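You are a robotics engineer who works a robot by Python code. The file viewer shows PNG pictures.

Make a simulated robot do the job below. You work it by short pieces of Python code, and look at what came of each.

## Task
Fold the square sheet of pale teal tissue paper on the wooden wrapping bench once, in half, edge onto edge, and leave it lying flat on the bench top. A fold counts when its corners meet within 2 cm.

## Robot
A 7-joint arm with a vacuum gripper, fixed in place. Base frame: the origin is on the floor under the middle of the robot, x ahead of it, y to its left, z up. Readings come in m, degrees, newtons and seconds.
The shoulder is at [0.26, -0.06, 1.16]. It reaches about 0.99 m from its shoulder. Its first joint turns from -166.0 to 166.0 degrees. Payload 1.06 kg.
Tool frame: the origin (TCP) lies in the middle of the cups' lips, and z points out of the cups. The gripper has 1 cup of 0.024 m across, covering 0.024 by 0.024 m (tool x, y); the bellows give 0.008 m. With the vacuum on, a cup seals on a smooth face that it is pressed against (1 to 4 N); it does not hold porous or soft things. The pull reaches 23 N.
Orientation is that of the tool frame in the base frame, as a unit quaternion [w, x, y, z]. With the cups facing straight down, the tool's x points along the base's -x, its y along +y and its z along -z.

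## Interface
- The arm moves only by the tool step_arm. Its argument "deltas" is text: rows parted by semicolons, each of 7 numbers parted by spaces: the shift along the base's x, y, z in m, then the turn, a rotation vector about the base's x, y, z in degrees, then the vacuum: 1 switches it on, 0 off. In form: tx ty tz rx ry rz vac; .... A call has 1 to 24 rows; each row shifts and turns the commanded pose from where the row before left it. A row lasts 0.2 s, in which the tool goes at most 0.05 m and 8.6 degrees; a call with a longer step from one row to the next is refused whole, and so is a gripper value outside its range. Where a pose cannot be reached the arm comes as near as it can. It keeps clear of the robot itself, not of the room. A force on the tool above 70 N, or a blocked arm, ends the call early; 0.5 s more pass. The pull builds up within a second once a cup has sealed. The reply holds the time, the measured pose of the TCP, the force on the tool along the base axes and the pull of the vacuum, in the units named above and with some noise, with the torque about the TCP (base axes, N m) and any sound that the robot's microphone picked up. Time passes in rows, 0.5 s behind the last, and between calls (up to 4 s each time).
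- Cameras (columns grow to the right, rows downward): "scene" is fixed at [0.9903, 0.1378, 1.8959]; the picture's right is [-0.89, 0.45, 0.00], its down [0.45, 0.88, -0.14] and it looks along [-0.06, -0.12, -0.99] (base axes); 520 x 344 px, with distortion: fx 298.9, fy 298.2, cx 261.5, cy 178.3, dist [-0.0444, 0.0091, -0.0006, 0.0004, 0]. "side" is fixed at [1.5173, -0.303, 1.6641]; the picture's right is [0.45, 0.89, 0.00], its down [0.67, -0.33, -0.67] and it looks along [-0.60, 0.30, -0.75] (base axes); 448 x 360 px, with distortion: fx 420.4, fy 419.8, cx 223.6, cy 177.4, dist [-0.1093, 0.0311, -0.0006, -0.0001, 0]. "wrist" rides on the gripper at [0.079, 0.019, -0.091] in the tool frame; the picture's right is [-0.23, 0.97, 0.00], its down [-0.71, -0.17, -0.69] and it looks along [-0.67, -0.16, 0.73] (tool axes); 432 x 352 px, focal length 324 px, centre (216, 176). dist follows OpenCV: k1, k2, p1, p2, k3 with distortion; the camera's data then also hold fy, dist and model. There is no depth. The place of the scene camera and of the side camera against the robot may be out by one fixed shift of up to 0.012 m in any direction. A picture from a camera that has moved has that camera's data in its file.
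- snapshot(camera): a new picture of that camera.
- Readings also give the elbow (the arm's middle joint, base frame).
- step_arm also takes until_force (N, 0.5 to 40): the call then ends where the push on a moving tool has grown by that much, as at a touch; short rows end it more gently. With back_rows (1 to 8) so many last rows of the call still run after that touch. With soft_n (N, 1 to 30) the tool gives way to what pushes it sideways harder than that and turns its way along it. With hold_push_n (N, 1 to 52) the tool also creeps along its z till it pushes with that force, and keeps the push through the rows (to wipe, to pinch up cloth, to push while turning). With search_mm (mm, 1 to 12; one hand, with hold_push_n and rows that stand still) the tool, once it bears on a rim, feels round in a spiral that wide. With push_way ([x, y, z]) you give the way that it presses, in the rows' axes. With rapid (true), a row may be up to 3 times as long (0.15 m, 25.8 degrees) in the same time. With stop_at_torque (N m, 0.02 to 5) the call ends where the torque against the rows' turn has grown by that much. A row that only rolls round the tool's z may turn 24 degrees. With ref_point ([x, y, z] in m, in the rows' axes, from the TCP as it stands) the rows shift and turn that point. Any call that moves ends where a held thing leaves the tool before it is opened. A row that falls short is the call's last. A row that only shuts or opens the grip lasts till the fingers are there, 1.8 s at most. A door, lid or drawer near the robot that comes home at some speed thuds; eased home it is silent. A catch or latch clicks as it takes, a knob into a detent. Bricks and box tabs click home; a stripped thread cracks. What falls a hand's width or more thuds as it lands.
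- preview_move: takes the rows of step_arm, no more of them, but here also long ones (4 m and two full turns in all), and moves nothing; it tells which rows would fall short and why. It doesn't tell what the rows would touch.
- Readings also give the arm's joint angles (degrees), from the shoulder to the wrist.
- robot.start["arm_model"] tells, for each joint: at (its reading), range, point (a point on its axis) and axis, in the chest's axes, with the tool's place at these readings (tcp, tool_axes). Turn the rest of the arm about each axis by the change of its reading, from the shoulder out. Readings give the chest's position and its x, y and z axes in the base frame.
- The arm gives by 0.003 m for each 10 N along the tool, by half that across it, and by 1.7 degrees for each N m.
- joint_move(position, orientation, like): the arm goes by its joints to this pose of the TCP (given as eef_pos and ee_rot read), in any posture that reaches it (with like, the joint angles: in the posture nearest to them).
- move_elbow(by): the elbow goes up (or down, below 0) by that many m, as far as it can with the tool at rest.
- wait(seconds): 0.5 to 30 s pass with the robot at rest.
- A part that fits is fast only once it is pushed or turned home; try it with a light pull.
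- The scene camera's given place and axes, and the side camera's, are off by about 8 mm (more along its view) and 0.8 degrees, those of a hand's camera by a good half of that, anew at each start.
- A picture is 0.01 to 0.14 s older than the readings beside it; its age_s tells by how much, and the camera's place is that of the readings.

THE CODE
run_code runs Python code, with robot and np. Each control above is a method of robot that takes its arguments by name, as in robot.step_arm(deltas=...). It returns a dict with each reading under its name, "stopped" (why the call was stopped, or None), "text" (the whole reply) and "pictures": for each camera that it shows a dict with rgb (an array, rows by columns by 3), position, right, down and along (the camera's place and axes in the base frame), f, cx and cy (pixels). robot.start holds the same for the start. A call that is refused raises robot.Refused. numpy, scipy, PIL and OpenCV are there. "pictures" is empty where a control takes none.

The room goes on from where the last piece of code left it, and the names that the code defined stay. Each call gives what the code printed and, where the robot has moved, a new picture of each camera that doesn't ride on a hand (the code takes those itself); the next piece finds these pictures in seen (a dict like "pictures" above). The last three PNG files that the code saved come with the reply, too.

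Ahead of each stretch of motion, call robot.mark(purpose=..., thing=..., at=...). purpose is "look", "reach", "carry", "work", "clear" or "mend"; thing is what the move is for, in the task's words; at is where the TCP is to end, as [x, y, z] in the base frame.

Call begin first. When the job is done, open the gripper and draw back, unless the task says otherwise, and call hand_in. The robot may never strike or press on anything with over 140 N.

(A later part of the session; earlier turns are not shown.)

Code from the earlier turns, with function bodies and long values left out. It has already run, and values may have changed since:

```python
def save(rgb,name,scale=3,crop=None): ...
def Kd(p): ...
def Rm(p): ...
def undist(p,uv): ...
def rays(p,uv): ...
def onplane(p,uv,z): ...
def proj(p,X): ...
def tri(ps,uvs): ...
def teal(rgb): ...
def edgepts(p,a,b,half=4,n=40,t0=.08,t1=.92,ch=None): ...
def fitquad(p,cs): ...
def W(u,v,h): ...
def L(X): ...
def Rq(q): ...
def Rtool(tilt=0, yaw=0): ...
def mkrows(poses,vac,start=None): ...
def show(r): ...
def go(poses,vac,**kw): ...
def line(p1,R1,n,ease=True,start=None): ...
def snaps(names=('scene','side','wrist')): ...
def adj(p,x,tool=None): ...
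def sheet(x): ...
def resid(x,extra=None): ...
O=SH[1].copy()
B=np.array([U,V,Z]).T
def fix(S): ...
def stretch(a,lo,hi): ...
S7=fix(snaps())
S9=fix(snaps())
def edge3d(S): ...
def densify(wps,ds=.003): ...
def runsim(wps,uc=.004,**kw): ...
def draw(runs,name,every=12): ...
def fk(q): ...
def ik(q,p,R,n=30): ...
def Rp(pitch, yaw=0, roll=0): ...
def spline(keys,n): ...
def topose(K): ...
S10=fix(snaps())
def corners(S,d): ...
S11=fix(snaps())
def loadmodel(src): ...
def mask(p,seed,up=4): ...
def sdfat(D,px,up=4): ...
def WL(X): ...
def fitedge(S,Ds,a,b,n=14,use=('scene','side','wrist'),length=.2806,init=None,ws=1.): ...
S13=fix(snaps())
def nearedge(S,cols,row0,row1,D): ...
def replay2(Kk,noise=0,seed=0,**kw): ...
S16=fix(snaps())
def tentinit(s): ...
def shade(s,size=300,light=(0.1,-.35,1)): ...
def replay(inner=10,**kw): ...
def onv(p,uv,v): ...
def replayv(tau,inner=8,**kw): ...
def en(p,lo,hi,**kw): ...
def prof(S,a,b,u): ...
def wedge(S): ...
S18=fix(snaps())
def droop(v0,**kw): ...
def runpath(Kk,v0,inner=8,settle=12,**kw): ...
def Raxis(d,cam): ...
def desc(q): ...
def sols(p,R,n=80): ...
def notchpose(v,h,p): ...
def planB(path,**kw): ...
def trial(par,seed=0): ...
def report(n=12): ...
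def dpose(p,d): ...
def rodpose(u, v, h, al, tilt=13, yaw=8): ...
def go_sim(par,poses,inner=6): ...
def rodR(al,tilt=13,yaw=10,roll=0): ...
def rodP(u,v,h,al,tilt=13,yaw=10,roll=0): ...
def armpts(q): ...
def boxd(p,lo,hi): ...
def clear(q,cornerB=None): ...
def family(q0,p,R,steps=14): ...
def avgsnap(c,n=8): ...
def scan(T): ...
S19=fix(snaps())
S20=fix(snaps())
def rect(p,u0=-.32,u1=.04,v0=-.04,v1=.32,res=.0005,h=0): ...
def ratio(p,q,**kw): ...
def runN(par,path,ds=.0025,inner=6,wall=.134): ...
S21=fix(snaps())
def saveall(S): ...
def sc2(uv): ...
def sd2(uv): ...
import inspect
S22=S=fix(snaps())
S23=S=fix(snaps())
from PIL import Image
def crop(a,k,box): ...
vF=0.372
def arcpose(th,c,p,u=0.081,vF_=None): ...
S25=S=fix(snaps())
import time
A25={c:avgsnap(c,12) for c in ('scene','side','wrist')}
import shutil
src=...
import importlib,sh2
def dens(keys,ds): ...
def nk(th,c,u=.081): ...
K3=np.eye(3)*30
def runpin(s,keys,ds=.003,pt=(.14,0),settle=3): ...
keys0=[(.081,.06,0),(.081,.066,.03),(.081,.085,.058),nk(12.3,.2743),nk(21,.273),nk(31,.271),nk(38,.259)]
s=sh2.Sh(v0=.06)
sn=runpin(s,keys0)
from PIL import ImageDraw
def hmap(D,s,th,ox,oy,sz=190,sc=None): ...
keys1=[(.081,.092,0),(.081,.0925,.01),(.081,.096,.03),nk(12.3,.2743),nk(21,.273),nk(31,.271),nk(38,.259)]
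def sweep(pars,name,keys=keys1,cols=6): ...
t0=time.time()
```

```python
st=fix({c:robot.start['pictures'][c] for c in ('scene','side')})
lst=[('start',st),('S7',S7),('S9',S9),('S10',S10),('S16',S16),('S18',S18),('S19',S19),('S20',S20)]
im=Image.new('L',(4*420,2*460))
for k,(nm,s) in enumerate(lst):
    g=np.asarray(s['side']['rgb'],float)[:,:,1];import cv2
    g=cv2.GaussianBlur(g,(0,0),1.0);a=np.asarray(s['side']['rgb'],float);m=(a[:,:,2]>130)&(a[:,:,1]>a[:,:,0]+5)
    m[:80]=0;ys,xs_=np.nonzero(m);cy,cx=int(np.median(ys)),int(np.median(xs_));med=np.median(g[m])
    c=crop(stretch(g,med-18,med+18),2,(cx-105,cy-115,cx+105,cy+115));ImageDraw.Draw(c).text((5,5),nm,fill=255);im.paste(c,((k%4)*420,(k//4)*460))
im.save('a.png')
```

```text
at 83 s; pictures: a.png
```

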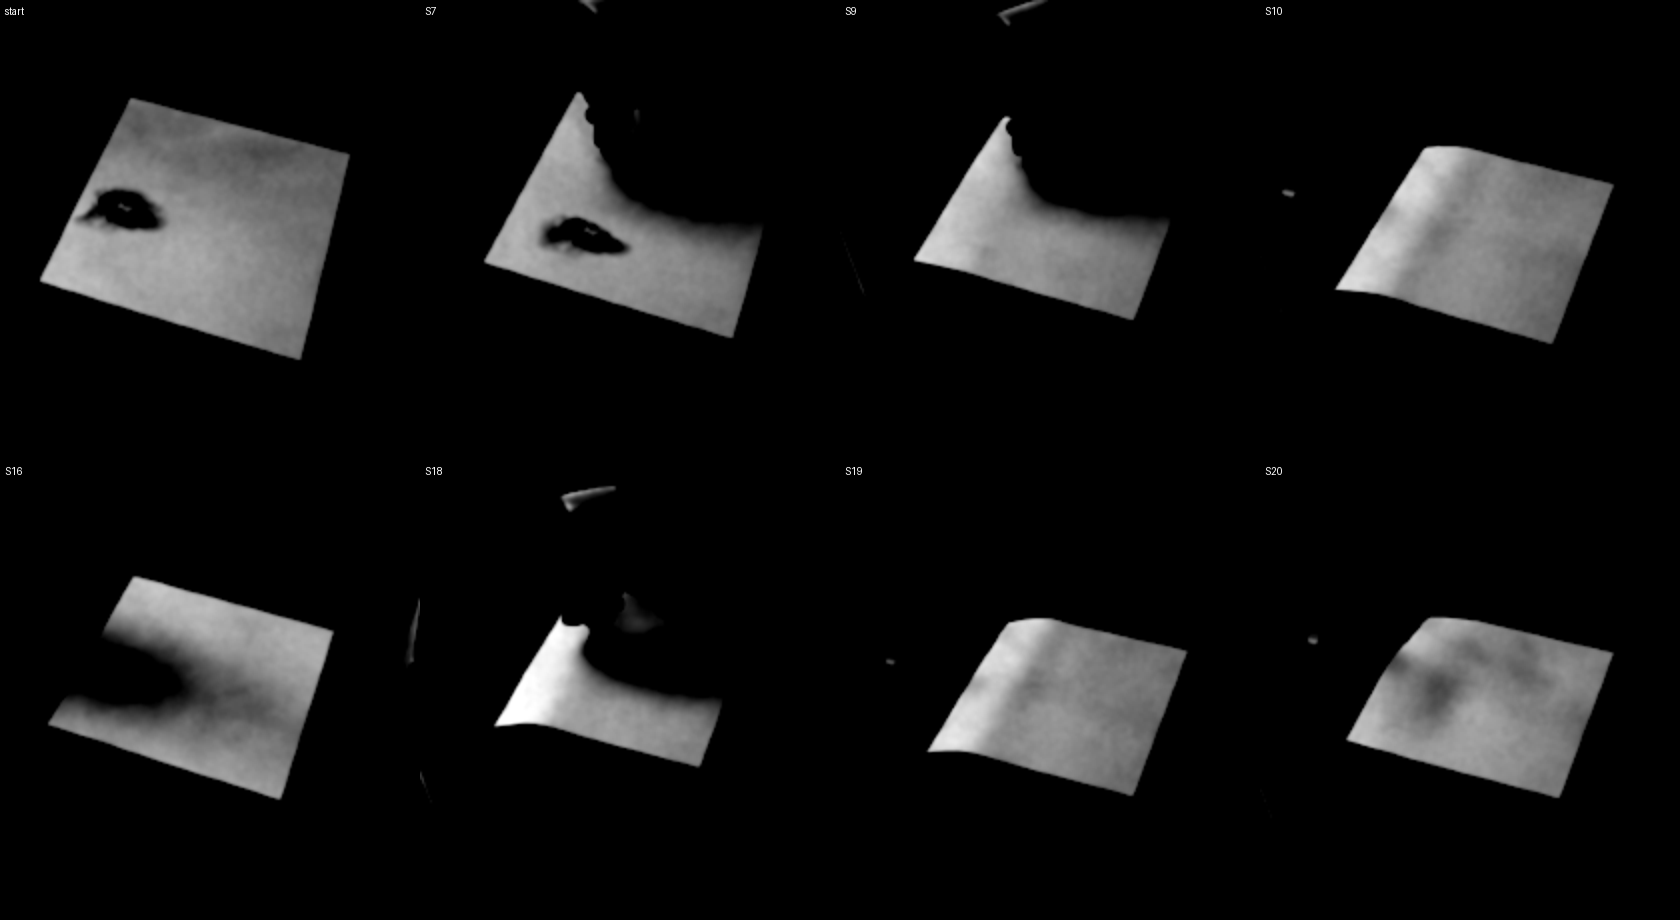

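```python
src2=src.replace("pz=np.minimum(X[:,2],0);","pz=np.minimum(X[:,2],0)*s.sup;").replace("s.bw=3*(2*N+4)+2","s.bw=3*(2*N+4)+2;s.sup=np.ones(n)")
open('sh2.py','w').write(src2);importlib.reload(sh2)
Kz=np.diag([0,0,30.]);ez=np.array([0,0,1.])
def runhist(p,pt0=(.138,.035),ov=.066,keys=keys1[3:],fast=False):
    s=sh2.Sh(u0=-.057,**p);s.sup=(s.M[:,1]>ov-.005)*1.;wall=s.wall;s.wall=9
    s.visc=.02
    for i in range(8): s.step([])
    sn=[(s.X.copy(),s.thp.copy(),0,0)];s.visc=.1
    b=s.bary(np.array(pt0));h0=(b[1]@s.X[b[0]])[2]
    for h in np.arange(h0,.0145,.001): s.step([(b,np.array([0,0,h]),Kz,ez)])
    sn.append((s.X.copy(),s.thp.copy(),0,0))
    for h in np.arange(.015,.04,.002): s.step([(b,np.array([0,0,h]),Kz,ez)])
    s.sup[:]=1;b2=s.bary(np.array([pt0[0],0]));p0=b2[1]@s.X[b2[0]]
    s.X[:,1]+=wall-.002-s.X[-s.N-1:,1].max();s.wall=wall;p0=b2[1]@s.X[b2[0]]
    sn+=runpin(s,[p0]+list(keys),pt=(pt0[0],0))
    return s,sn
def sweep2(pars,name,cols=6,**kw):
    im=Image.new('RGB',(250*cols,270*((len(pars)+cols-1)//cols)),'white');D=ImageDraw.Draw(im);res=[]
    for k,p in enumerate(pars):
        try: s,sn=runhist(p,**kw)
        except Exception as e: print(p,e);continue
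        res.append((p,s,sn));ox,oy=(k%cols)*250+10,(k//cols)*270+20
        hmap(D,s,sn[-1][1],ox,oy);N=s.N
        D.text((ox,oy-14),' '.join('%s%s'%kv for kv in p.items()),fill='black')
        D.text((ox,oy+195),'h19 %.3f h20 %.3f %.3f'%(sn[0][0][0,2],*sn[1][0][[0,N],2]),fill='black')
        D.text((ox,oy+208),'h23 %.3f %.3f h24 %.3f %.3f'%(*sn[2][0][[0,N],2],*sn[4][0][[0,N],2]),fill='black')
        D.text((ox,oy+221),'v24 %.3f %.3f max %.0f'%(*sn[4][0][[0,N],1],np.degrees(abs(sn[-1][1]).max())),fill='black')
        D.text((ox,oy+234),'Fw %.2f %.2f %.2f'%(sn[2][3],sn[4][3],sn[5][3]),fill='black')
    im.save(name);return res
t0=time.time()
res=sweep2([dict(N=N,alt=a,ks=3e4,ell=.055) for a in (0,2,1) for N in (6,7,8,9,10,12)],'a.png');print(time.time()-t0)
saveall(S20)
```

```text
Traceback (most recent call last):
  File "code71", line 2, in <module>
    open('sh2.py','w').write(src2);importlib.reload(sh2)
                                   ~~~~~~~~~~~~~~~~^^^^^
ImportError: module sh2 not in sys.modules
at 83 s; pictures: none, as the robot has not moved
```

```python
import types
def loadsh(src_):
    m=types.ModuleType('sh2');exec(src_,m.__dict__);return m
sh2=loadsh(src2)
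Kz=np.diag([0,0,30.]);ez=np.array([0,0,1.])
def runhist(p,pt0=(.138,.035),ov=.066,keys=keys1[3:],fast=False):
    s=sh2.Sh(u0=-.057,**p);s.sup=(s.M[:,1]>ov-.005)*1.;wall=s.wall;s.wall=9
    s.visc=.02
    for i in range(8): s.step([])
    sn=[(s.X.copy(),s.thp.copy(),0,0)];s.visc=.1
    b=s.bary(np.array(pt0));h0=(b[1]@s.X[b[0]])[2]
    for h in np.arange(h0,.0145,.001): s.step([(b,np.array([0,0,h]),Kz,ez)])
    sn.append((s.X.copy(),s.thp.copy(),0,0))
    for h in np.arange(.015,.04,.002): s.step([(b,np.array([0,0,h]),Kz,ez)])
    s.sup[:]=1;b2=s.bary(np.array([pt0[0],0]));p0=b2[1]@s.X[b2[0]]
    s.X[:,1]+=wall-.002-s.X[-s.N-1:,1].max();s.wall=wall;p0=b2[1]@s.X[b2[0]]
    sn+=runpin(s,[p0]+list(keys),pt=(pt0[0],0))
    return s,sn
def sweep2(pars,name,cols=6,**kw):
    im=Image.new('RGB',(250*cols,270*((len(pars)+cols-1)//cols)),'white');D=ImageDraw.Draw(im);res=[]
    for k,p in enumerate(pars):
        try: s,sn=runhist(p,**kw)
        except Exception as e: print(p,e);continue
        res.append((p,s,sn));ox,oy=(k%cols)*250+10,(k//cols)*270+20
        hmap(D,s,sn[-1][1],ox,oy);N=s.N
        D.text((ox,oy-14),' '.join('%s%s'%kv for kv in p.items()),fill='black')
        D.text((ox,oy+195),'h19 %.3f h20 %.3f %.3f'%(sn[0][0][0,2],*sn[1][0][[0,N],2]),fill='black')
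        D.text((ox,oy+208),'h23 %.3f %.3f h24 %.3f %.3f'%(*sn[2][0][[0,N],2],*sn[4][0][[0,N],2]),fill='black')
        D.text((ox,oy+221),'v24 %.3f %.3f max %.0f'%(*sn[4][0][[0,N],1],np.degrees(abs(sn[-1][1]).max())),fill='black')
        D.text((ox,oy+234),'Fw %.2f %.2f %.2f'%(sn[2][3],sn[4][3],sn[5][3]),fill='black')
    im.save(name);return res
t0=time.time()
res=sweep2([dict(N=N,alt=a,ks=3e4,ell=.055) for a in (0,2,1) for N in (6,7,8,9,10)],'a.png',cols=5);print(time.time()-t0)
for nm,s in (('b',S20),('c',S19)):
    i1=crop(s['scene']['rgb'],5,(200,100,350,270));i2=crop(s['side']['rgb'],4,(120,60,330,270))
    im=Image.new('RGB',(i1.width+i2.width,850));im.paste(i1,(0,0));im.paste(i2,(i1.width,0));im.save(nm+'.png')
```

```text
74.09188389778137
at 83 s; pictures: a.png, b.png, c.png
```

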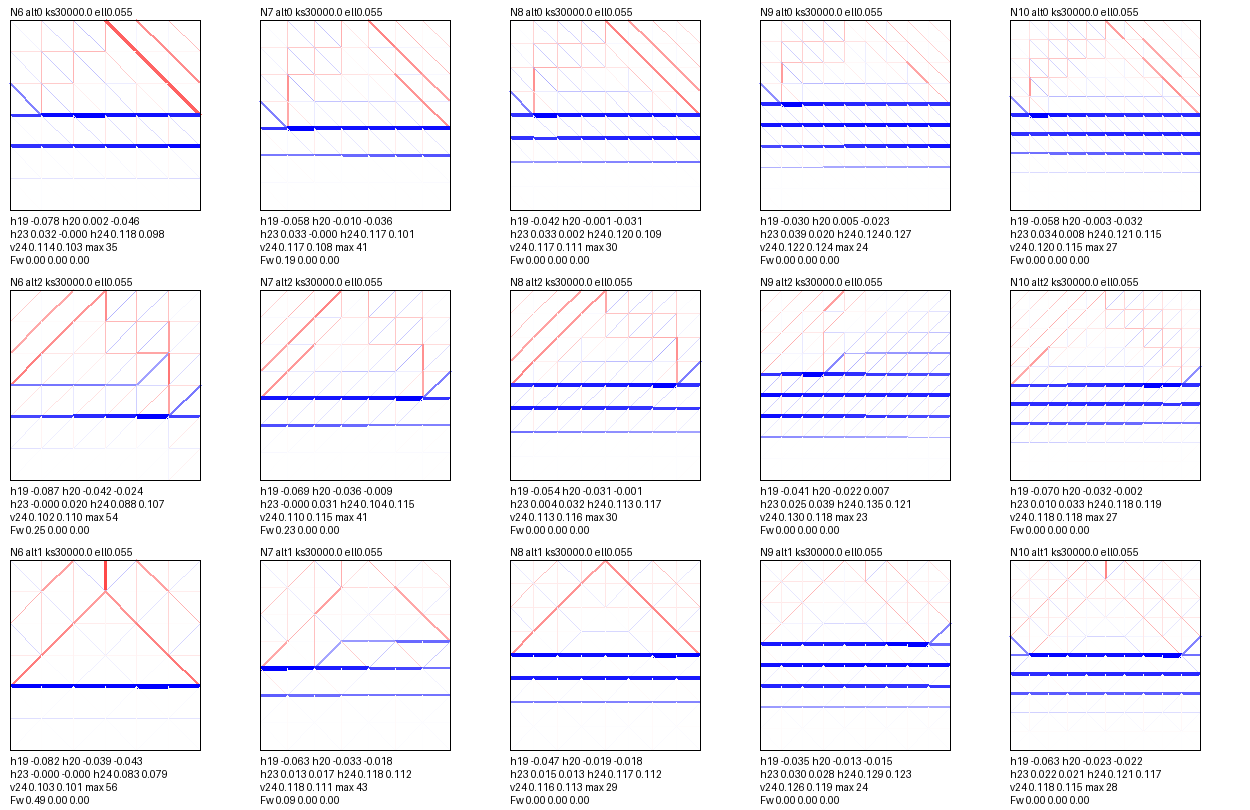

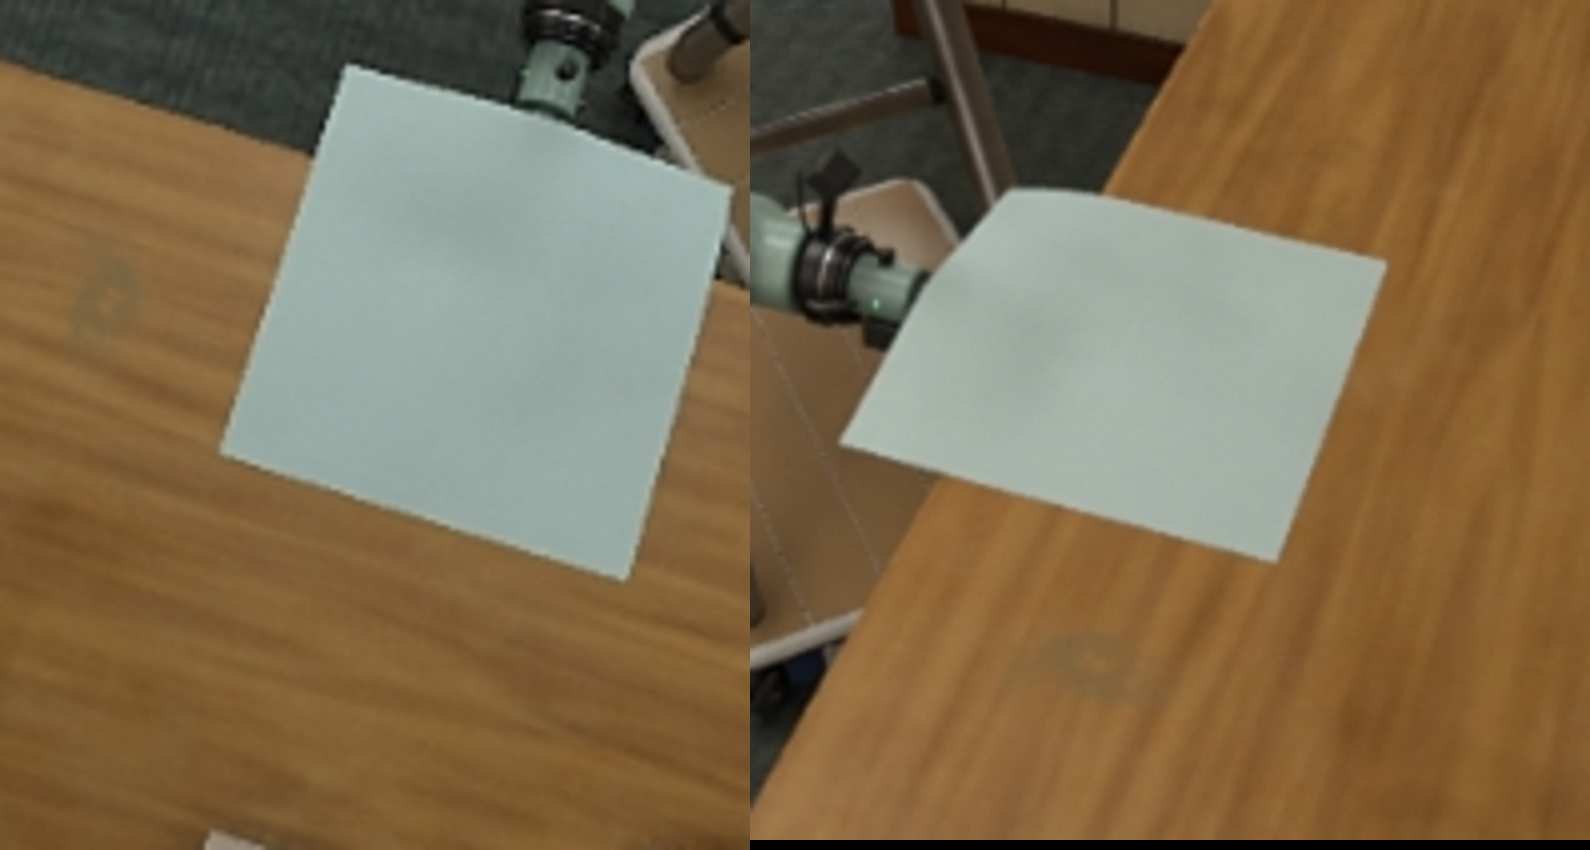

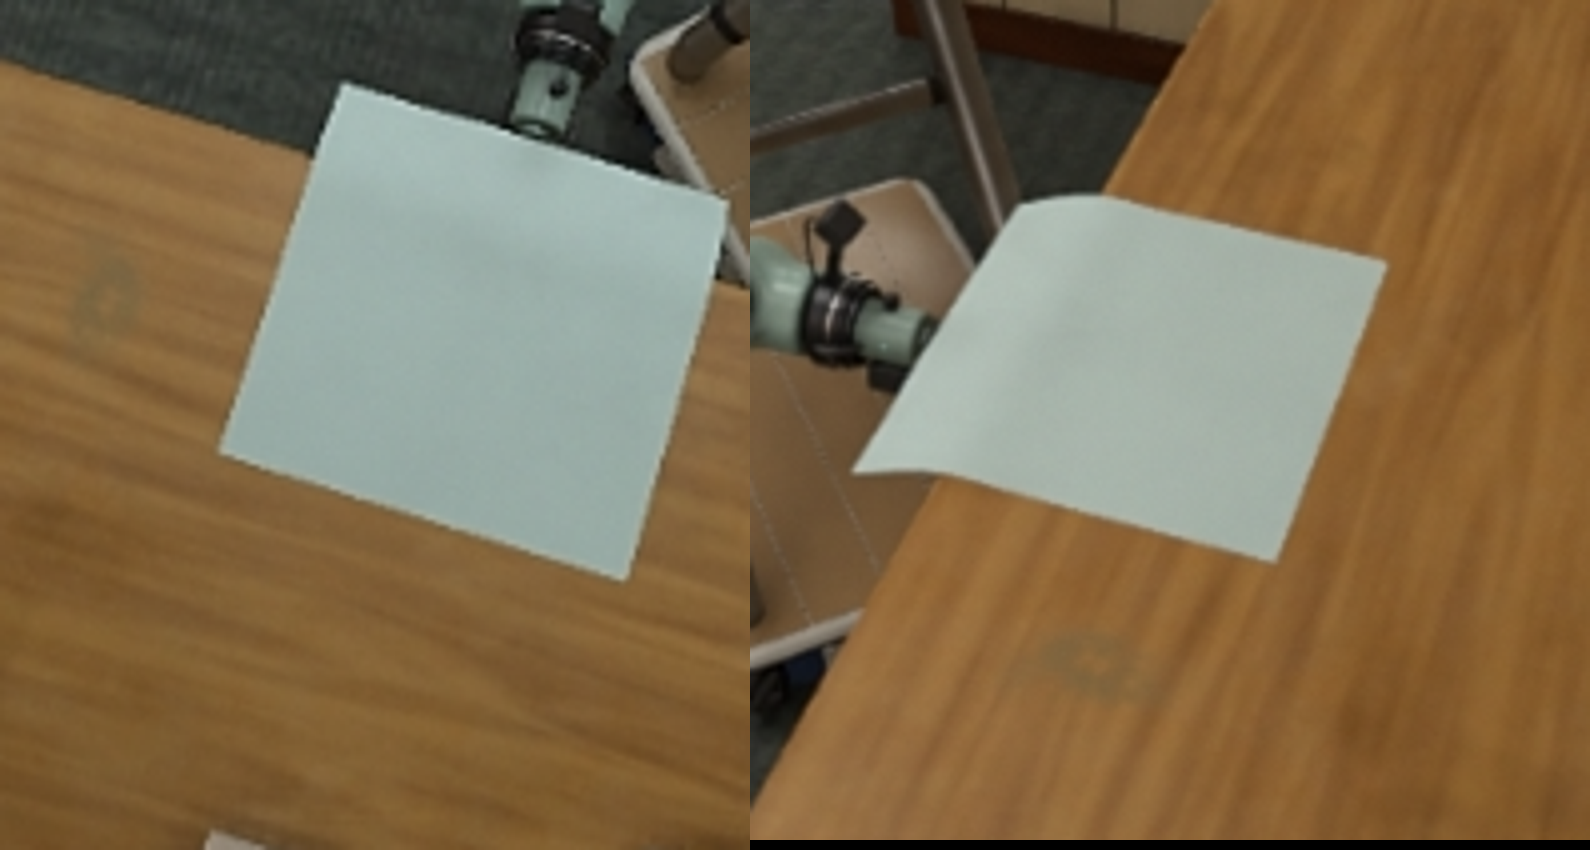

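```python
sdp=lambda p:(np.array(p)/10+(250,95)-.5);scp=lambda p:(np.array(p)/11+(215,182)-.5);wrp=lambda p:np.array(p)/3-.5
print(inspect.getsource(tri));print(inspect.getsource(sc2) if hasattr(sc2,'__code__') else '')
F={}
for nm,d in {'A':dict(side=(85,652),scene=(333,85)),'D':dict(side=(1027,1310),scene=(87,860)),'C':dict(side=(1143,490),scene=(1003,1157)),
 'tip':dict(side=(860,705),scene=(715,810)),'kinkAD':dict(side=(330,945),scene=(312,300)),'vin':dict(side=(545,480),wrist=(600,250)),'vmid':dict(side=(420,680),scene=(470,380),wrist=(1000,345)),
 'peak':dict(side=(600,300),wrist=(325,130)),'kinkBC':dict(side=(790,398),scene=(1112,740))}.items():
    cams=[A25[c] for c in d];px=[{'side':sdp,'scene':scp,'wrist':wrp}[c](p) for c,p in d.items()]
    X,rr=tri(cams,px);F[nm]=L(X);print(nm,L(X).round(3),np.round(rr,3))
F['notch']=np.array([.0797,.1805-.048*.455+.009*.891,.1146+.048*.891+.009*.455])
for k in F: print(k,{j:round(float(np.linalg.norm(F[k]-F[j])),3) for j in ('A','notch','C','D')})
```

```text
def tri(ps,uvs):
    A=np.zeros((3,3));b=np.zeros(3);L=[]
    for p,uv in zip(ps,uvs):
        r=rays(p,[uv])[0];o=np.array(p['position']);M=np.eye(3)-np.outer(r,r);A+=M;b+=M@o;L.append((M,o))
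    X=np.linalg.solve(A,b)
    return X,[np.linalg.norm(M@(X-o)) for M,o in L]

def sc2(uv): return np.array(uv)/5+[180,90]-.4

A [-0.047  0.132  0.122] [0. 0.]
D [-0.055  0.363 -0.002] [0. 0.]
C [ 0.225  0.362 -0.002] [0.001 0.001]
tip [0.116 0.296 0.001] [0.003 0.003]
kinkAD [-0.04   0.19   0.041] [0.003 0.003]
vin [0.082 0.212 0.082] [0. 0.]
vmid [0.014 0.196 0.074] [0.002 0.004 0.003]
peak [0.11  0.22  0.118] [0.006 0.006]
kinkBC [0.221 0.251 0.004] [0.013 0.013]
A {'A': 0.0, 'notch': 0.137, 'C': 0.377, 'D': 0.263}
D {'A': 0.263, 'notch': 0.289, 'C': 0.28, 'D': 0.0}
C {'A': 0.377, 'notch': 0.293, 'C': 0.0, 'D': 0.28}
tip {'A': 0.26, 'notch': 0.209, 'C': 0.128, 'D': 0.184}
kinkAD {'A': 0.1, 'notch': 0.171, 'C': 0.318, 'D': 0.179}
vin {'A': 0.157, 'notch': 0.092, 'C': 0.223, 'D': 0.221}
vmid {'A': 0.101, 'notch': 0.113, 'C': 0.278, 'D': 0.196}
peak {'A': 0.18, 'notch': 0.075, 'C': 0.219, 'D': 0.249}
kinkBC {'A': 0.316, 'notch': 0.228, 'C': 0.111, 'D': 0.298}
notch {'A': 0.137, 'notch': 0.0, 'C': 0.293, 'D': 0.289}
at 83 s; pictures: none, as the robot has not moved
```

```python
from scipy.optimize import least_squares
s8=sh2.Sh(N=8,alt=0);I8=lambda i,j:j*9+i
edges={'near':[I8(i,0) for i in range(9)],'AD':[I8(0,j) for j in range(9)],'far':[I8(i,8) for i in range(9)],'BC':[I8(8,j) for j in range(9)],'ridge':[I8(5,j) for j in range(1,7)]}
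tr25={('side','near'):[(85,652),(165,540),(240,440),(300,360),(365,272)],
('side','AD'):[(150,735),(230,830),(310,920),(380,995),(500,1065),(650,1150),(800,1225),(920,1272)],
('side','far'):[(1065,1180),(1100,1070),(1130,900),(1140,700)],
('side','BC'):[(1050,478),(950,455),(850,425),(780,395),(700,340),(540,195),(470,130),(425,92)],
('scene','near'):[(450,165),(560,240),(700,335),(850,350),(905,345)],
('scene','AD'):[(322,200),(310,300),(275,410),(220,550),(150,715)],
('scene','far'):[(200,925),(300,975),(550,1050),(750,1100),(880,1133)],
('scene','BC'):[(1030,1020),(1060,890),(1100,770),(1160,610),(1210,490)],
('wrist','near'):[(0,910),(200,885),(425,843),(690,802),(850,798),(1050,815),(1296,845)],
('wrist','AD'):[(1240,0),(1231,200),(1245,330),(1296,440)],
('wrist','ridge'):[(335,100),(365,0)],('side','ridge'):[(680,370),(760,510),(830,640)]}
cv={'side':sdp,'scene':scp,'wrist':wrp}
RY=[]
for (c,e),pts in tr25.items():
    p=A25[c];d=rays(p,[cv[c](q_) for q_ in pts])@B;d/=np.linalg.norm(d,axis=1)[:,None];RY.append((L(np.array(p['position'])),d,edges[e],.5 if e=='ridge' else 1))
def raydist(o,d,P):
    Q=P-o;Qp=Q[None]-(Q@d.T).T[:,:,None]*d[:,None];a=Qp[:,:-1];b=Qp[:,1:]-a;t=np.clip(-(a*b).sum(2)/(b*b).sum(2),0,1);c=a+t[:,:,None]*b;n=np.linalg.norm(c,axis=2);k=n.argmin(1);return c[np.arange(len(d)),k]
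feat={I8(0,0):(F['A'],2),I8(0,8):(F['D']*[1,1,0],2),I8(8,8):(F['C']*[1,1,0],2),I8(4,0):(F['notch'],1),I8(5,6):(F['tip'],.4),I8(4,3):(F['vin'],.4),I8(5,2):(F['peak'],.15)}
def fitshape(s,X0,we=(1,3,10,30),wb=.002):
    x=X0.ravel().copy()
    for w in we:
        def res(x):
            X=x.reshape(-1,3);s.thp=np.zeros(len(s.H))
            r=[w*(np.linalg.norm(X[s.E[:,1]]-X[s.E[:,0]],axis=1)-s.L0),wb*s.hinge(X,False),2*np.minimum(X[:,2],0)]
            r+=[k*raydist(o,d,X[e]).ravel() for o,d,e,k in RY]+[k*(X[i]-p) for i,(p,k) in feat.items()]
            return np.concatenate(r)
        o=least_squares(res,x,max_nfev=25);x=o.x
    X=x.reshape(-1,3);return X,o.cost,abs(np.linalg.norm(X[s.E[:,1]]-X[s.E[:,0]],axis=1)-s.L0).max(),np.sqrt(np.mean(np.concatenate([(raydist(o_,d,X[e])**2).sum(1) for o_,d,e,k in RY])))
from scipy.interpolate import RBFInterpolator
mp=[(0,0),(0,8),(8,8),(4,0),(5,6),(4,3),(5,2),(0,3),(8,0),(8,5),(4,8),(2,3),(8,3)]
xp=[F['A'],F['D'],F['C'],F['notch'],F['tip'],F['vin'],F['peak'],F['kinkAD'],(.2,.12,.105),(.22,.257,.004),(.085,.372,0),F['vmid'],(.215,.19,.035)]
X0=RBFInterpolator(np.array(mp)*.035,np.array(xp,float))(s8.M)
im=Image.new('RGB',(1600,460),'white');D=ImageDraw.Draw(im);fits={}
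t0=time.time()
for k,a in enumerate((0,2,1,3)):
    s=sh2.Sh(N=8,alt=a);X,c,em,rm=fitshape(s,X0);fits[a]=X;th=s.hinge(X,False);print(a,c,em,rm,np.degrees(abs(th).max()),time.time()-t0)
    hmap(D,s,th,10+400*k,20,380);D.text((10+400*k,410),'alt %d'%a,fill='black')
im.save('a.png')
```

```text
0 0.00013060016068912377 9.228820111339964e-06 0.0015539309893985677 69.54189059844059 31.691452980041504
2 0.00011034164965191407 8.951004960733311e-06 0.0011821576646360162 66.07116800134276 71.15746641159058
1 0.00011648153978459221 9.698485446137106e-06 0.001312753311044036 63.95048957048988 109.94626307487488
3 0.00011498095197990214 1.2260538243144548e-05 0.001279035770947713 61.17931075746019 148.7623314857483
at 83 s; pictures: a.png
```

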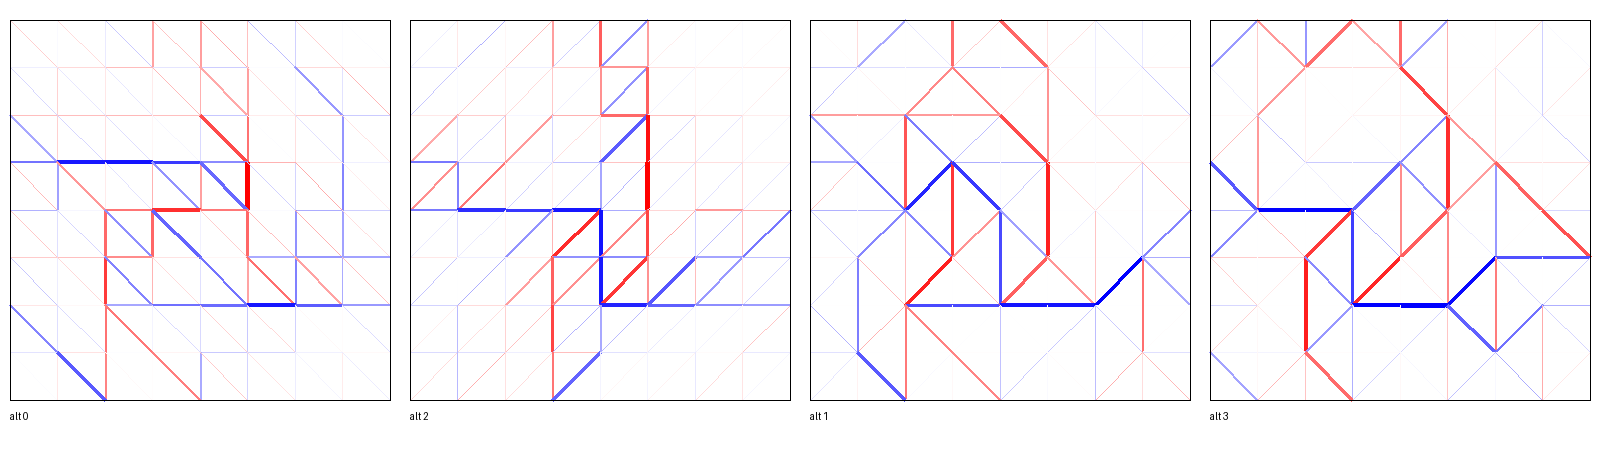

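```python
def relax(a,X,ks,ell=.06,n=25,N=8,**kw):
    s=sh2.Sh(N=N,alt=a,ks=ks,ell=ell,**kw);s.X=X.copy();s.X[:,2]=np.maximum(s.X[:,2],0);s.thp=s.hinge(s.X,False);s.wall=max(.372,0)
    b=s.bary(np.array([.138,0]));p=b[1]@s.X[b[0]];s.visc=1
    for i in range(n): s.step([(b,p,K3,None)]);s.visc=max(.2,s.visc*.8)
    return s,p
im=Image.new('RGB',(250*6,270*2),'white');D=ImageDraw.Draw(im);k=0;rel={}
for a in (0,2,1,3):
    for ks in (1e3,1e4,1e5):
        s,p=relax(a,fits[a],ks);rel[a,ks]=(s.X.copy(),s.thp.copy());ox,oy=(k%6)*250+10,(k//6)*270+20;k+=1
        hmap(D,s,s.thp,ox,oy);dev=np.sqrt(((s.X-fits[a])**2).sum(1).mean());Fw=s.last[1].sum()/.0784
        sn=runpin(s,[p,nk(31,.271),nk(21,.273),nk(12.3,.2743)]);N=8
        D.text((ox,oy-14),'alt %d ks %g dev %.4f Fw %.1f'%(a,ks,dev,Fw),fill='black')
        D.text((ox,oy+208),'h23 %.3f %.3f h24 %.3f %.3f'%(*sn[2][0][[0,N],2],*sn[0][0][[0,N],2]),fill='black')
        D.text((ox,oy+221),'v24 %.3f %.3f'%(*sn[0][0][[0,N],1],),fill='black')
im.save('a.png')
```

```text
at 83 s; pictures: a.png
```

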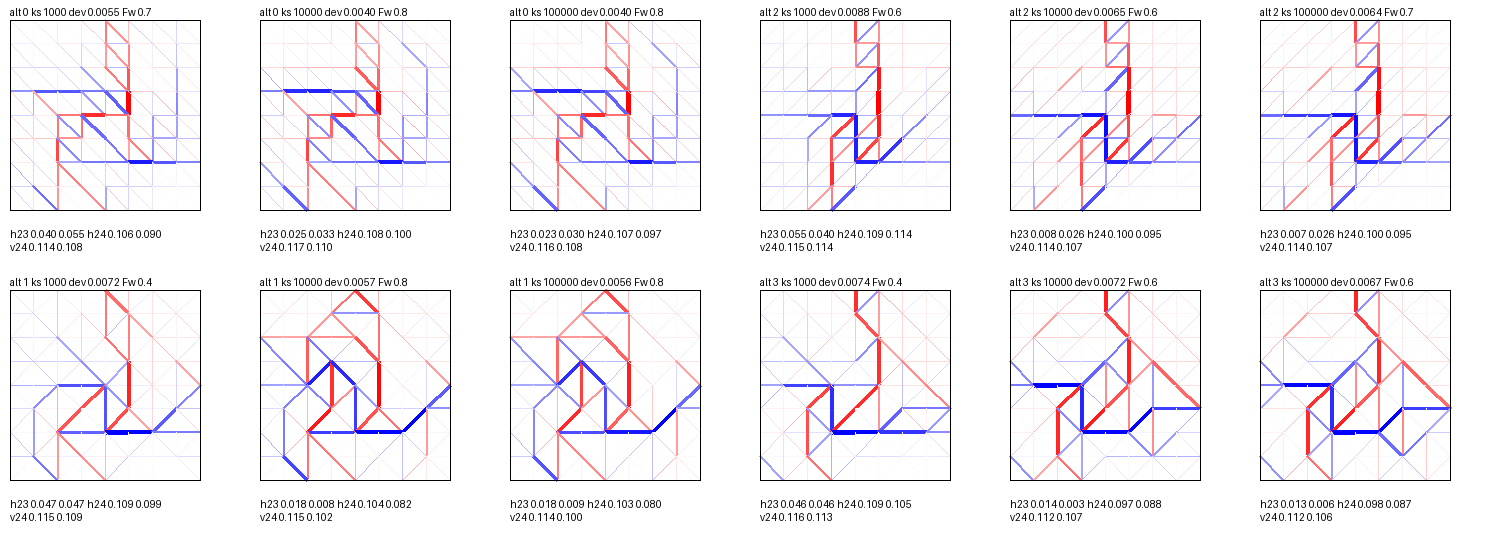

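```python
def mk(a,ks,ell=.06,**kw):
    s=sh2.Sh(N=8,alt=a,ks=ks,ell=ell,**kw);s.X=rel[a,1e4 if ks<3e4 else 1e5][0].copy();s.thp=s.hinge(s.X,False);s.visc=.2;return s
def trial(keys,models,name,ds=.003,lab=None,sz=150):
    n=len(keys);im=Image.new('RGB',((sz+20)*n+10,(sz+45)*len(models)),'white');D=ImageDraw.Draw(im);out=[]
    for r_,(a,ks) in enumerate(models):
        s=mk(a,ks);b=s.bary(np.array([.138,0]));p=b[1]@s.X[b[0]]
        sn=runpin(s,[p]+list(keys),ds=ds,pt=(.138,0),settle=6);out.append((s,sn))
        for k,(X,th,F_,Fw) in enumerate(sn):
            ox,oy=10+k*(sz+20),r_*(sz+45)+14;hmap(D,s,th,ox,oy,sz)
            D.text((ox,oy-12),'alt%d ks%g max%.0f'%(a,ks,np.degrees(abs(th).max())),fill='black');D.text((ox,oy+sz+2),'F %.2f %.2f Fw %.2f'%(F_[1],F_[2],Fw),fill='black')
            D.text((ox,oy+sz+14),'v%.3f h%.3f'%keys[k][1:],fill='black')
    im.save(name);return out
t0=time.time()
M4=[(0,3e4),(2,3e4),(1,3e4),(3,3e4)]
o1=trial([nk(42,.274),nk(55,.277),nk(65,.278),nk(75,.279),nk(75,.27),nk(65,.255),nk(50,.23)],M4,'a.png')
o2=trial([nk(40,.24),nk(42,.22),nk(45,.19),nk(50,.16),nk(55,.12),nk(58,.08),nk(50,.04)],M4,'b.png');print(time.time()-t0)
```

```text
34.30471849441528
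at 83 s; pictures: a.png, b.png
```

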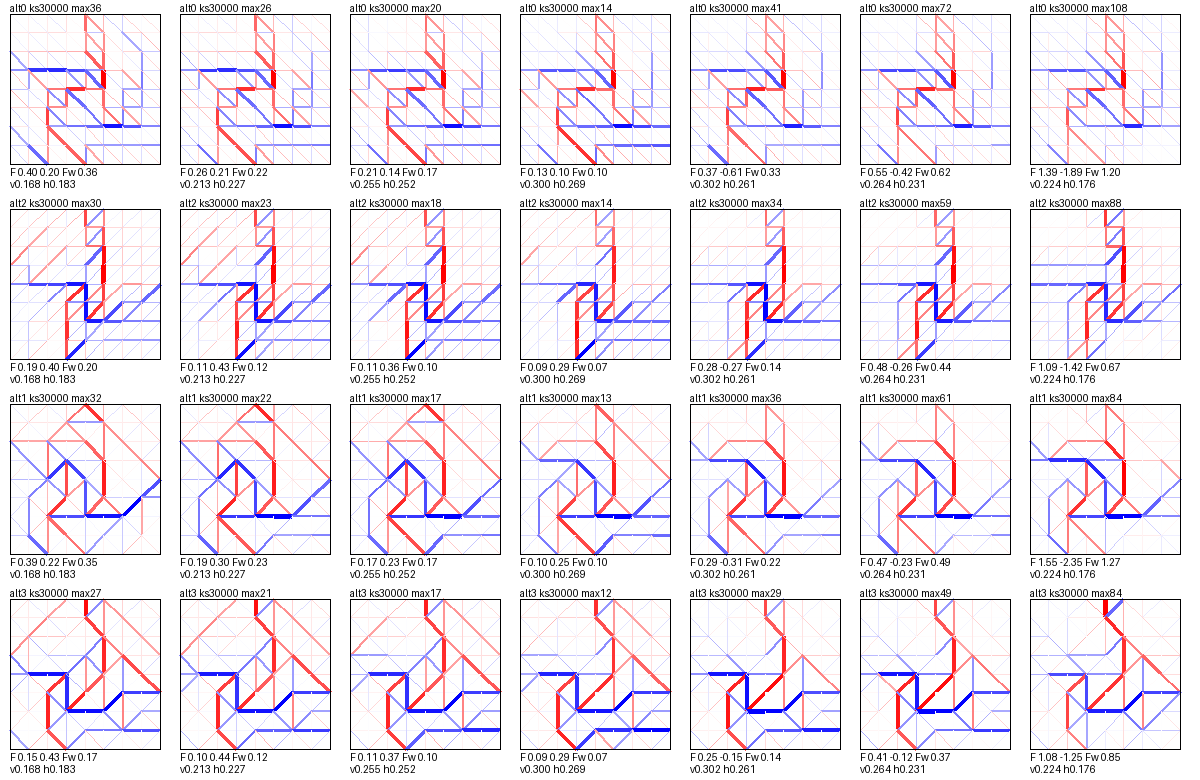

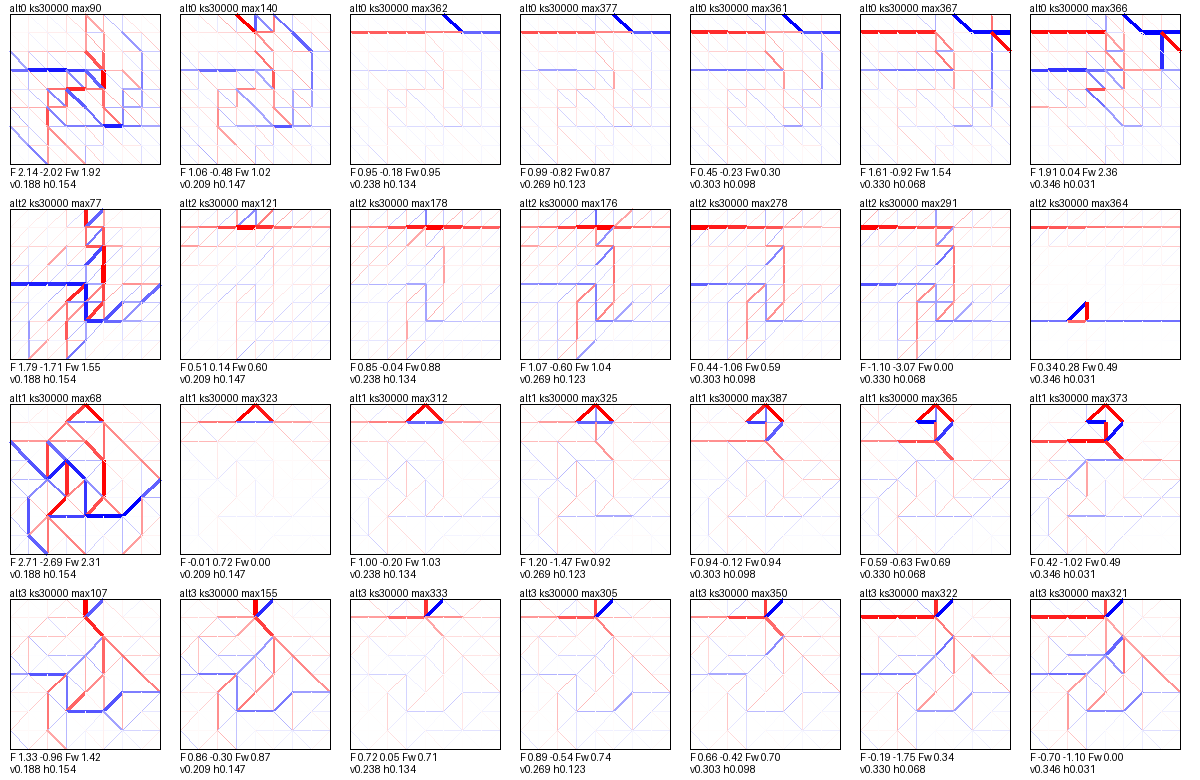

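```python
src3=src2.replace("wall=.372,yld=9.):","wall=.372,yld=9.,zn=0,jit=0,seed=0):").replace("        I=lambda i,j:j*(N+1)+i;T=[]","""        rg=np.random.default_rng(seed);s.X[:,2]=rg.uniform(0,2*zn,uu.size);inn=(uu.ravel()>1e-6)&(uu.ravel()<side-1e-6)&(vv.ravel()>1e-6)&(vv.ravel()<side-1e-6);J=rg.uniform(-jit,jit,(uu.size,2))*inn[:,None];s.X[:,:2]+=J;s.M=s.M+J
        I=lambda i,j:j*(N+1)+i;T=[]""").replace("7:(j+1)%2}[alt]","7:(j+1)%2,8:rg.integers(2)}[alt]").replace("le>1.1*d","le>1.25*d")
sh2=loadsh(src3)
t0=time.time()
res=sweep2([dict(alt=a,ks=3e4,zn=zn,seed=sd) for zn in (.0005,.0015) for a in (0,1) for sd in (0,1,2)]+[dict(alt=8,ks=3e4,seed=sd) for sd in (0,1,2)]+[dict(alt=0,ks=3e4,jit=.003,seed=sd) for sd in (0,1,2)],'a.png',cols=6);print(time.time()-t0)
im=Image.new('RGB',(250*6,230*3),'white');D=ImageDraw.Draw(im)
for k,(p,s,sn) in enumerate(res): hmap(D,s,sn[0][1],(k%6)*250+10,(k//6)*230+20)
im.save('b.png')
```

```text
57.88094115257263
at 83 s; pictures: a.png, b.png
```

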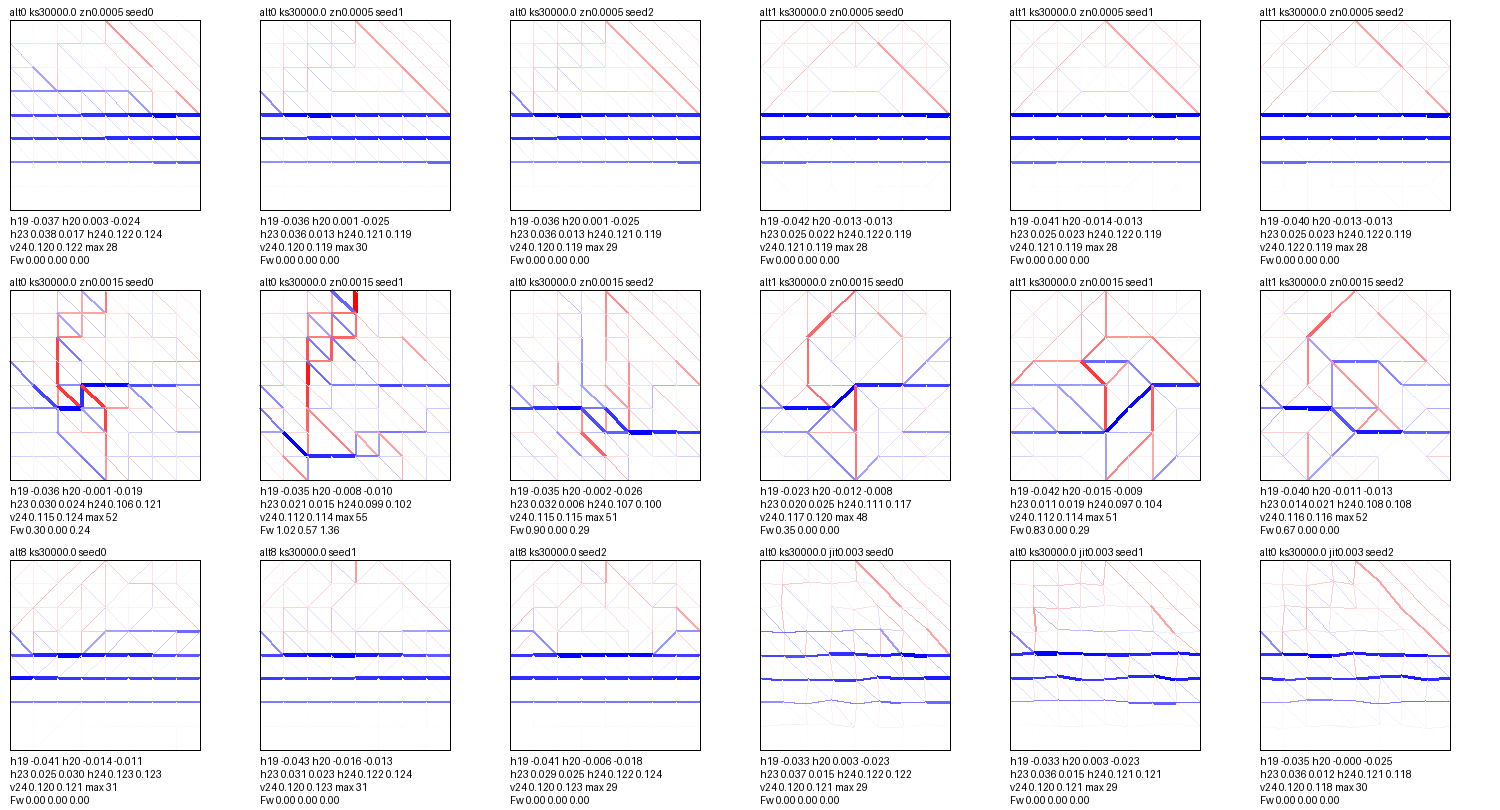

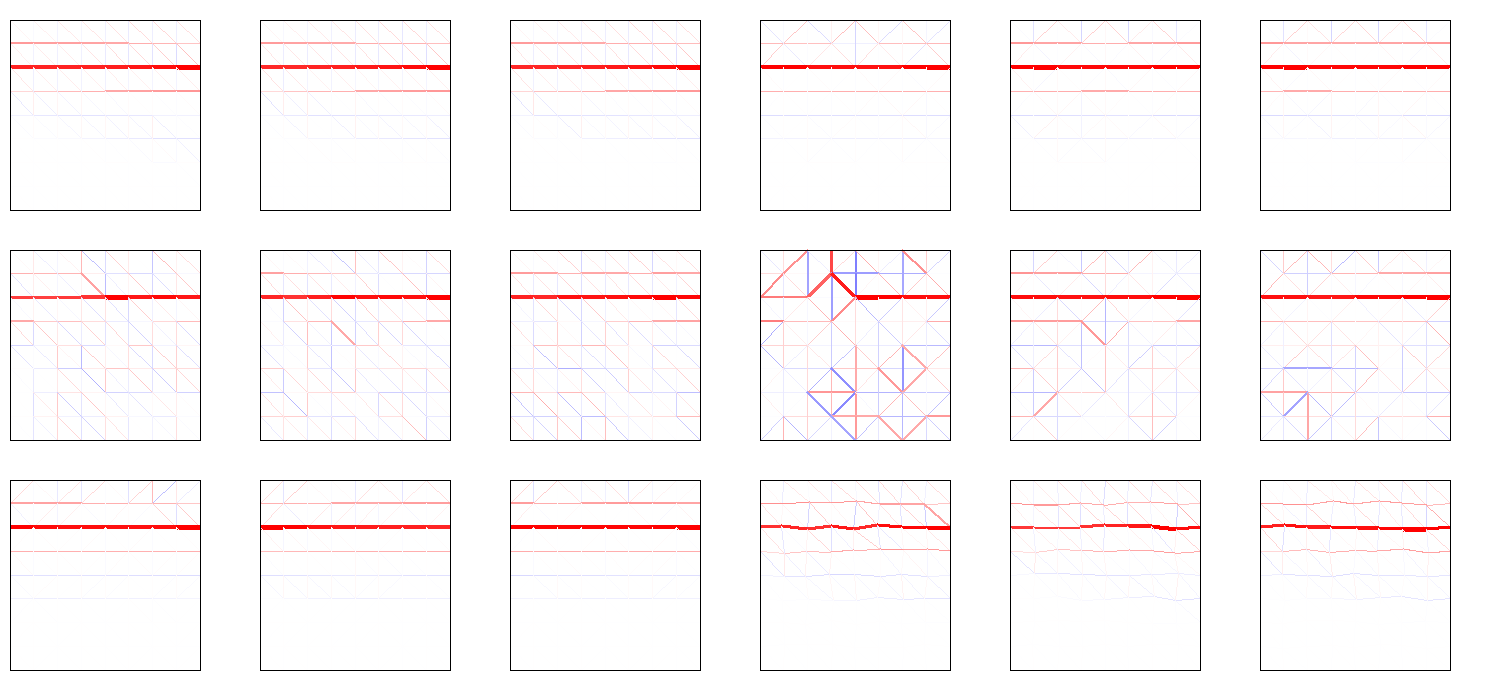

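```python
def cor2(S_,d):
    for nm,(a,b) in d.items():
        X,rr=tri([S_['scene'],S_['side']],[np.array(a)/5+(200,100)-.4,(np.array(b)-(750,0))/4+(120,60)-.375]);print(' ',nm,L(X).round(4),np.round(rr[0],4))
print('S19');cor2(S19,{'A':((343,83),(851,472)),'B':((728,203),(1019,206)),'C':((627,580),(1387,261)),'D':((218,451),(1276,563))})
print('S20');cor2(S20,{'A':((346,64),(839,443)),'B':((731,187),(1012,189)),'C':((627,580),(1387,261)),'D':((218,451),(1276,563))})
print('S11');cor2(S11,{'A':((221,35),(818,451)),'B':((629,166),(997,194)),'C':((504,576),(1391,343)),'D':((98,447),(1274,677))})
print('S13');cor2(S13,{'A':((187,84),(896,397)),'B':((624,207),(1054,147)),'C':((493,611),(1428,354)),'D':((85,486),(1319,691))})
def flatmap(S_,cam,u0,v0):
    g=rect(S_[cam],u0-.01,u0+.29,v0-.01,v0+.29,.001)[::-1,:,1];m=np.zeros(g.shape,bool);m[16:284,16:284]=1
    g=cv2.GaussianBlur(g*m,(0,0),5)/np.maximum(cv2.GaussianBlur(m*1.,(0,0),5),1e-3);lo=cv2.GaussianBlur(g*m,(0,0),35)/cv2.GaussianBlur(m*1.,(0,0),35);return (g-lo)*m
im=Image.new('L',(1600,800))
for k,(S_,u0,v0) in enumerate(((S10,-.136,-.1475),(S19,-.059,-.155),(S20,-.059,-.155),(S22,-.056,.041))):
    for j,c in enumerate(('scene','side')): im.paste(Image.fromarray(stretch(flatmap(S_,c,u0,v0),-4,4)).resize((390,390)),(400*k,400*j))
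im.save('a.png')
```

```text
S19
  A [-0.0599 -0.1469 -0.0241] 0.0004
  B [ 0.2212 -0.147  -0.0288] 0.0002
  C [ 0.2208  0.127  -0.0022] 0.0002
  D [-0.061   0.1277 -0.0008] 0.0009
S20
  A [-0.0598 -0.1518  0.001 ] 0.0006
  B [ 0.2167 -0.1509 -0.01  ] 0.0015
  C [ 0.2208  0.127  -0.0022] 0.0002
  D [-0.061   0.1277 -0.0008] 0.0009
S11
  A [-0.1333 -0.1173  0.0824] 0.001
  B [ 0.1382 -0.1245  0.0517] 0.0
  C [ 0.143   0.1486 -0.0031] 0.0001
  D [-0.1378  0.149  -0.0016] 0.0008
S13
  A [-0.1326 -0.0629  0.1422] 0.0004
  B [ 0.1361 -0.0813  0.1029] 0.0001
  C [ 0.143   0.1731 -0.005 ] 0.0007
  D [-0.138   0.1755 -0.0027] 0.0001
at 83 s; pictures: a.png
```

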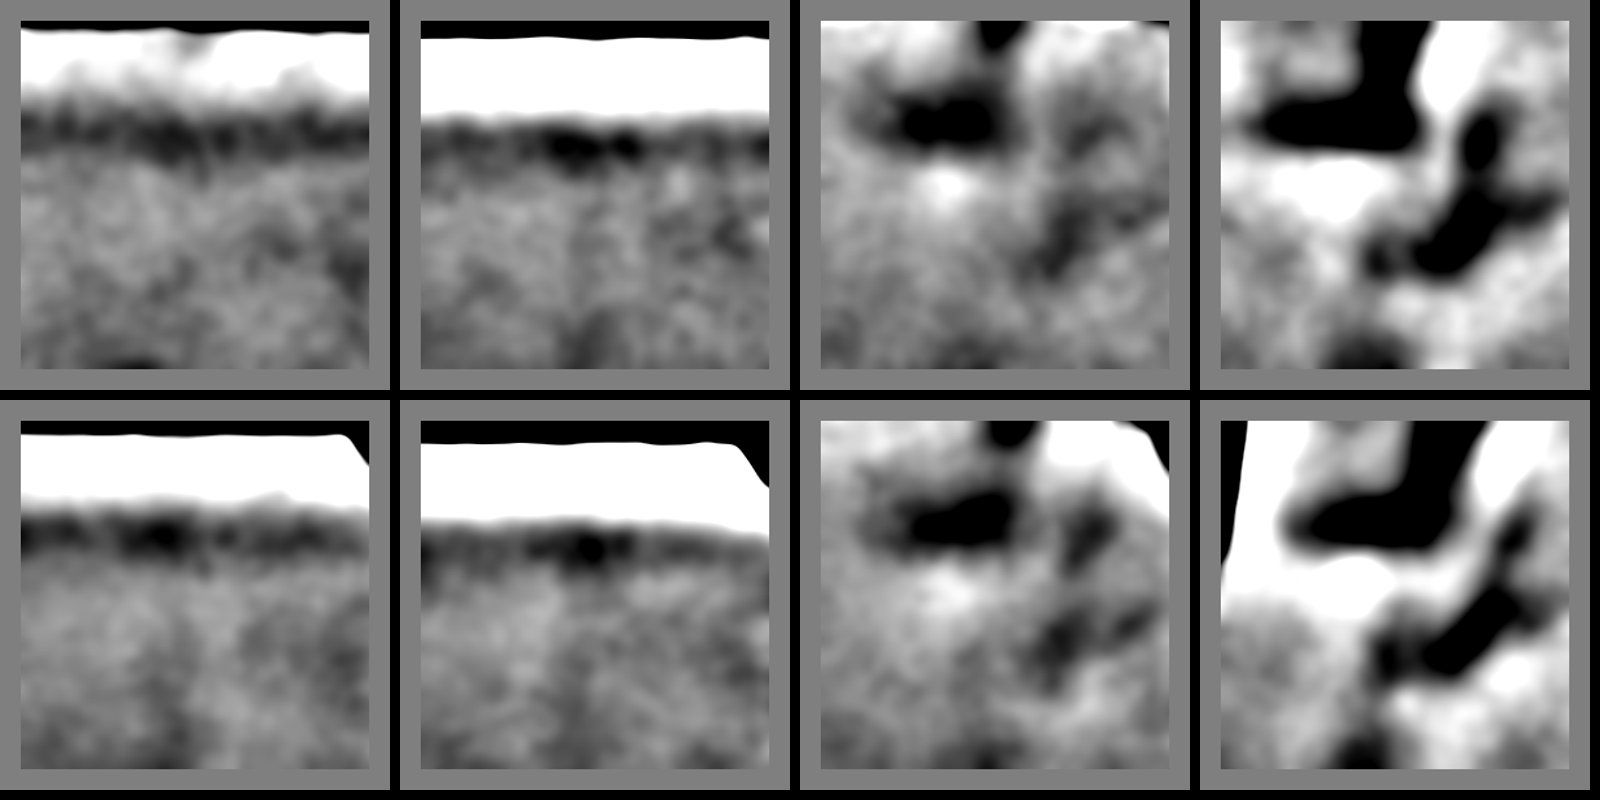

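```python
def rectq(S_,cam,Cs,n=140,hfun=None):
    a=(np.arange(n)+.5)/n;x,y=np.meshgrid(a,a);A_,B_,C_,D_=[np.array(c,float) for c in Cs]
    P=(1-x)[...,None]*(1-y)[...,None]*A_+(x*(1-y))[...,None]*B_+(x*y)[...,None]*C_+((1-x)*y)[...,None]*D_
    if hfun is not None: P[...,2]=hfun
    px=proj(S_[cam],O+P.reshape(-1,3)@B.T).reshape(n,n,2).astype(np.float32)
    return cv2.remap(np.asarray(S_[cam]['rgb']).astype(np.float32),px[...,0],px[...,1],cv2.INTER_CUBIC).mean(2)
print(B)
c19=[(-.06,-.147,0),(.221,-.147,0),(.221,.127,0),(-.061,.128,0)]
yy=(np.arange(140)+.5)/140*.28;h19=np.tile((-np.maximum(.072-yy,0)*.37)[:,None],(1,140))
for cam in ('scene','side'):
    g=rectq(S19,cam,c19,hfun=h19);print(cam,g[:,10:130].mean(1)[2::6].round(1))
c22=[(-.0559,.0448,0),(.2161,.0409,0),(.2249,.3185,0),(-.0555,.3222,0)]
xx=yy[None,:];hh=np.interp(yy,[0,.14,.28],[.031,.056,.022])[None,:]*np.maximum(1-yy[:,None]/.18,0)
im=Image.new('L',(1680,1120))
for j,cam in enumerate(('scene','side')):
    for k,(S_,dv) in enumerate(((S21,-.084),(S22,0),(S23,.049))):
        g=rectq(S_,cam,[np.array(c)+[0,dv,0] for c in c22],hfun=hh);g=cv2.GaussianBlur(g,(0,0),1.2);g/=np.median(g[110:130,5:30]);I_=Image.fromarray(stretch(g,.8,1.05)).resize((540,540),Image.BICUBIC);D=ImageDraw.Draw(I_)
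        for a in range(9):
            for b in range(9): D.ellipse([a*67.5-1,b*67.5-1,a*67.5+1,b*67.5+1],fill=255)
        im.paste(I_,(560*k,560*j))
im.save('a.png')
```

```text
[[-0.70598341  0.70822837  0.        ]
 [ 0.70822837  0.70598341  0.        ]
 [ 0.          0.          1.        ]]
scene [179.8 176.6 177.5 177.4 176.2 174.  170.  166.7 166.  166.7 167.3 166.8
 166.4 165.9 165.3 165.1 164.5 164.  163.8 163.1 162.6 162.2 161.4]
side [185.2 181.9 182.4 182.5 181.5 179.2 175.4 171.7 170.7 171.7 172.5 172.6
 172.1 171.8 171.1 170.7 170.4 170.  169.9 169.5 169.1 168.4 167.8]
at 83 s; pictures: a.png
```

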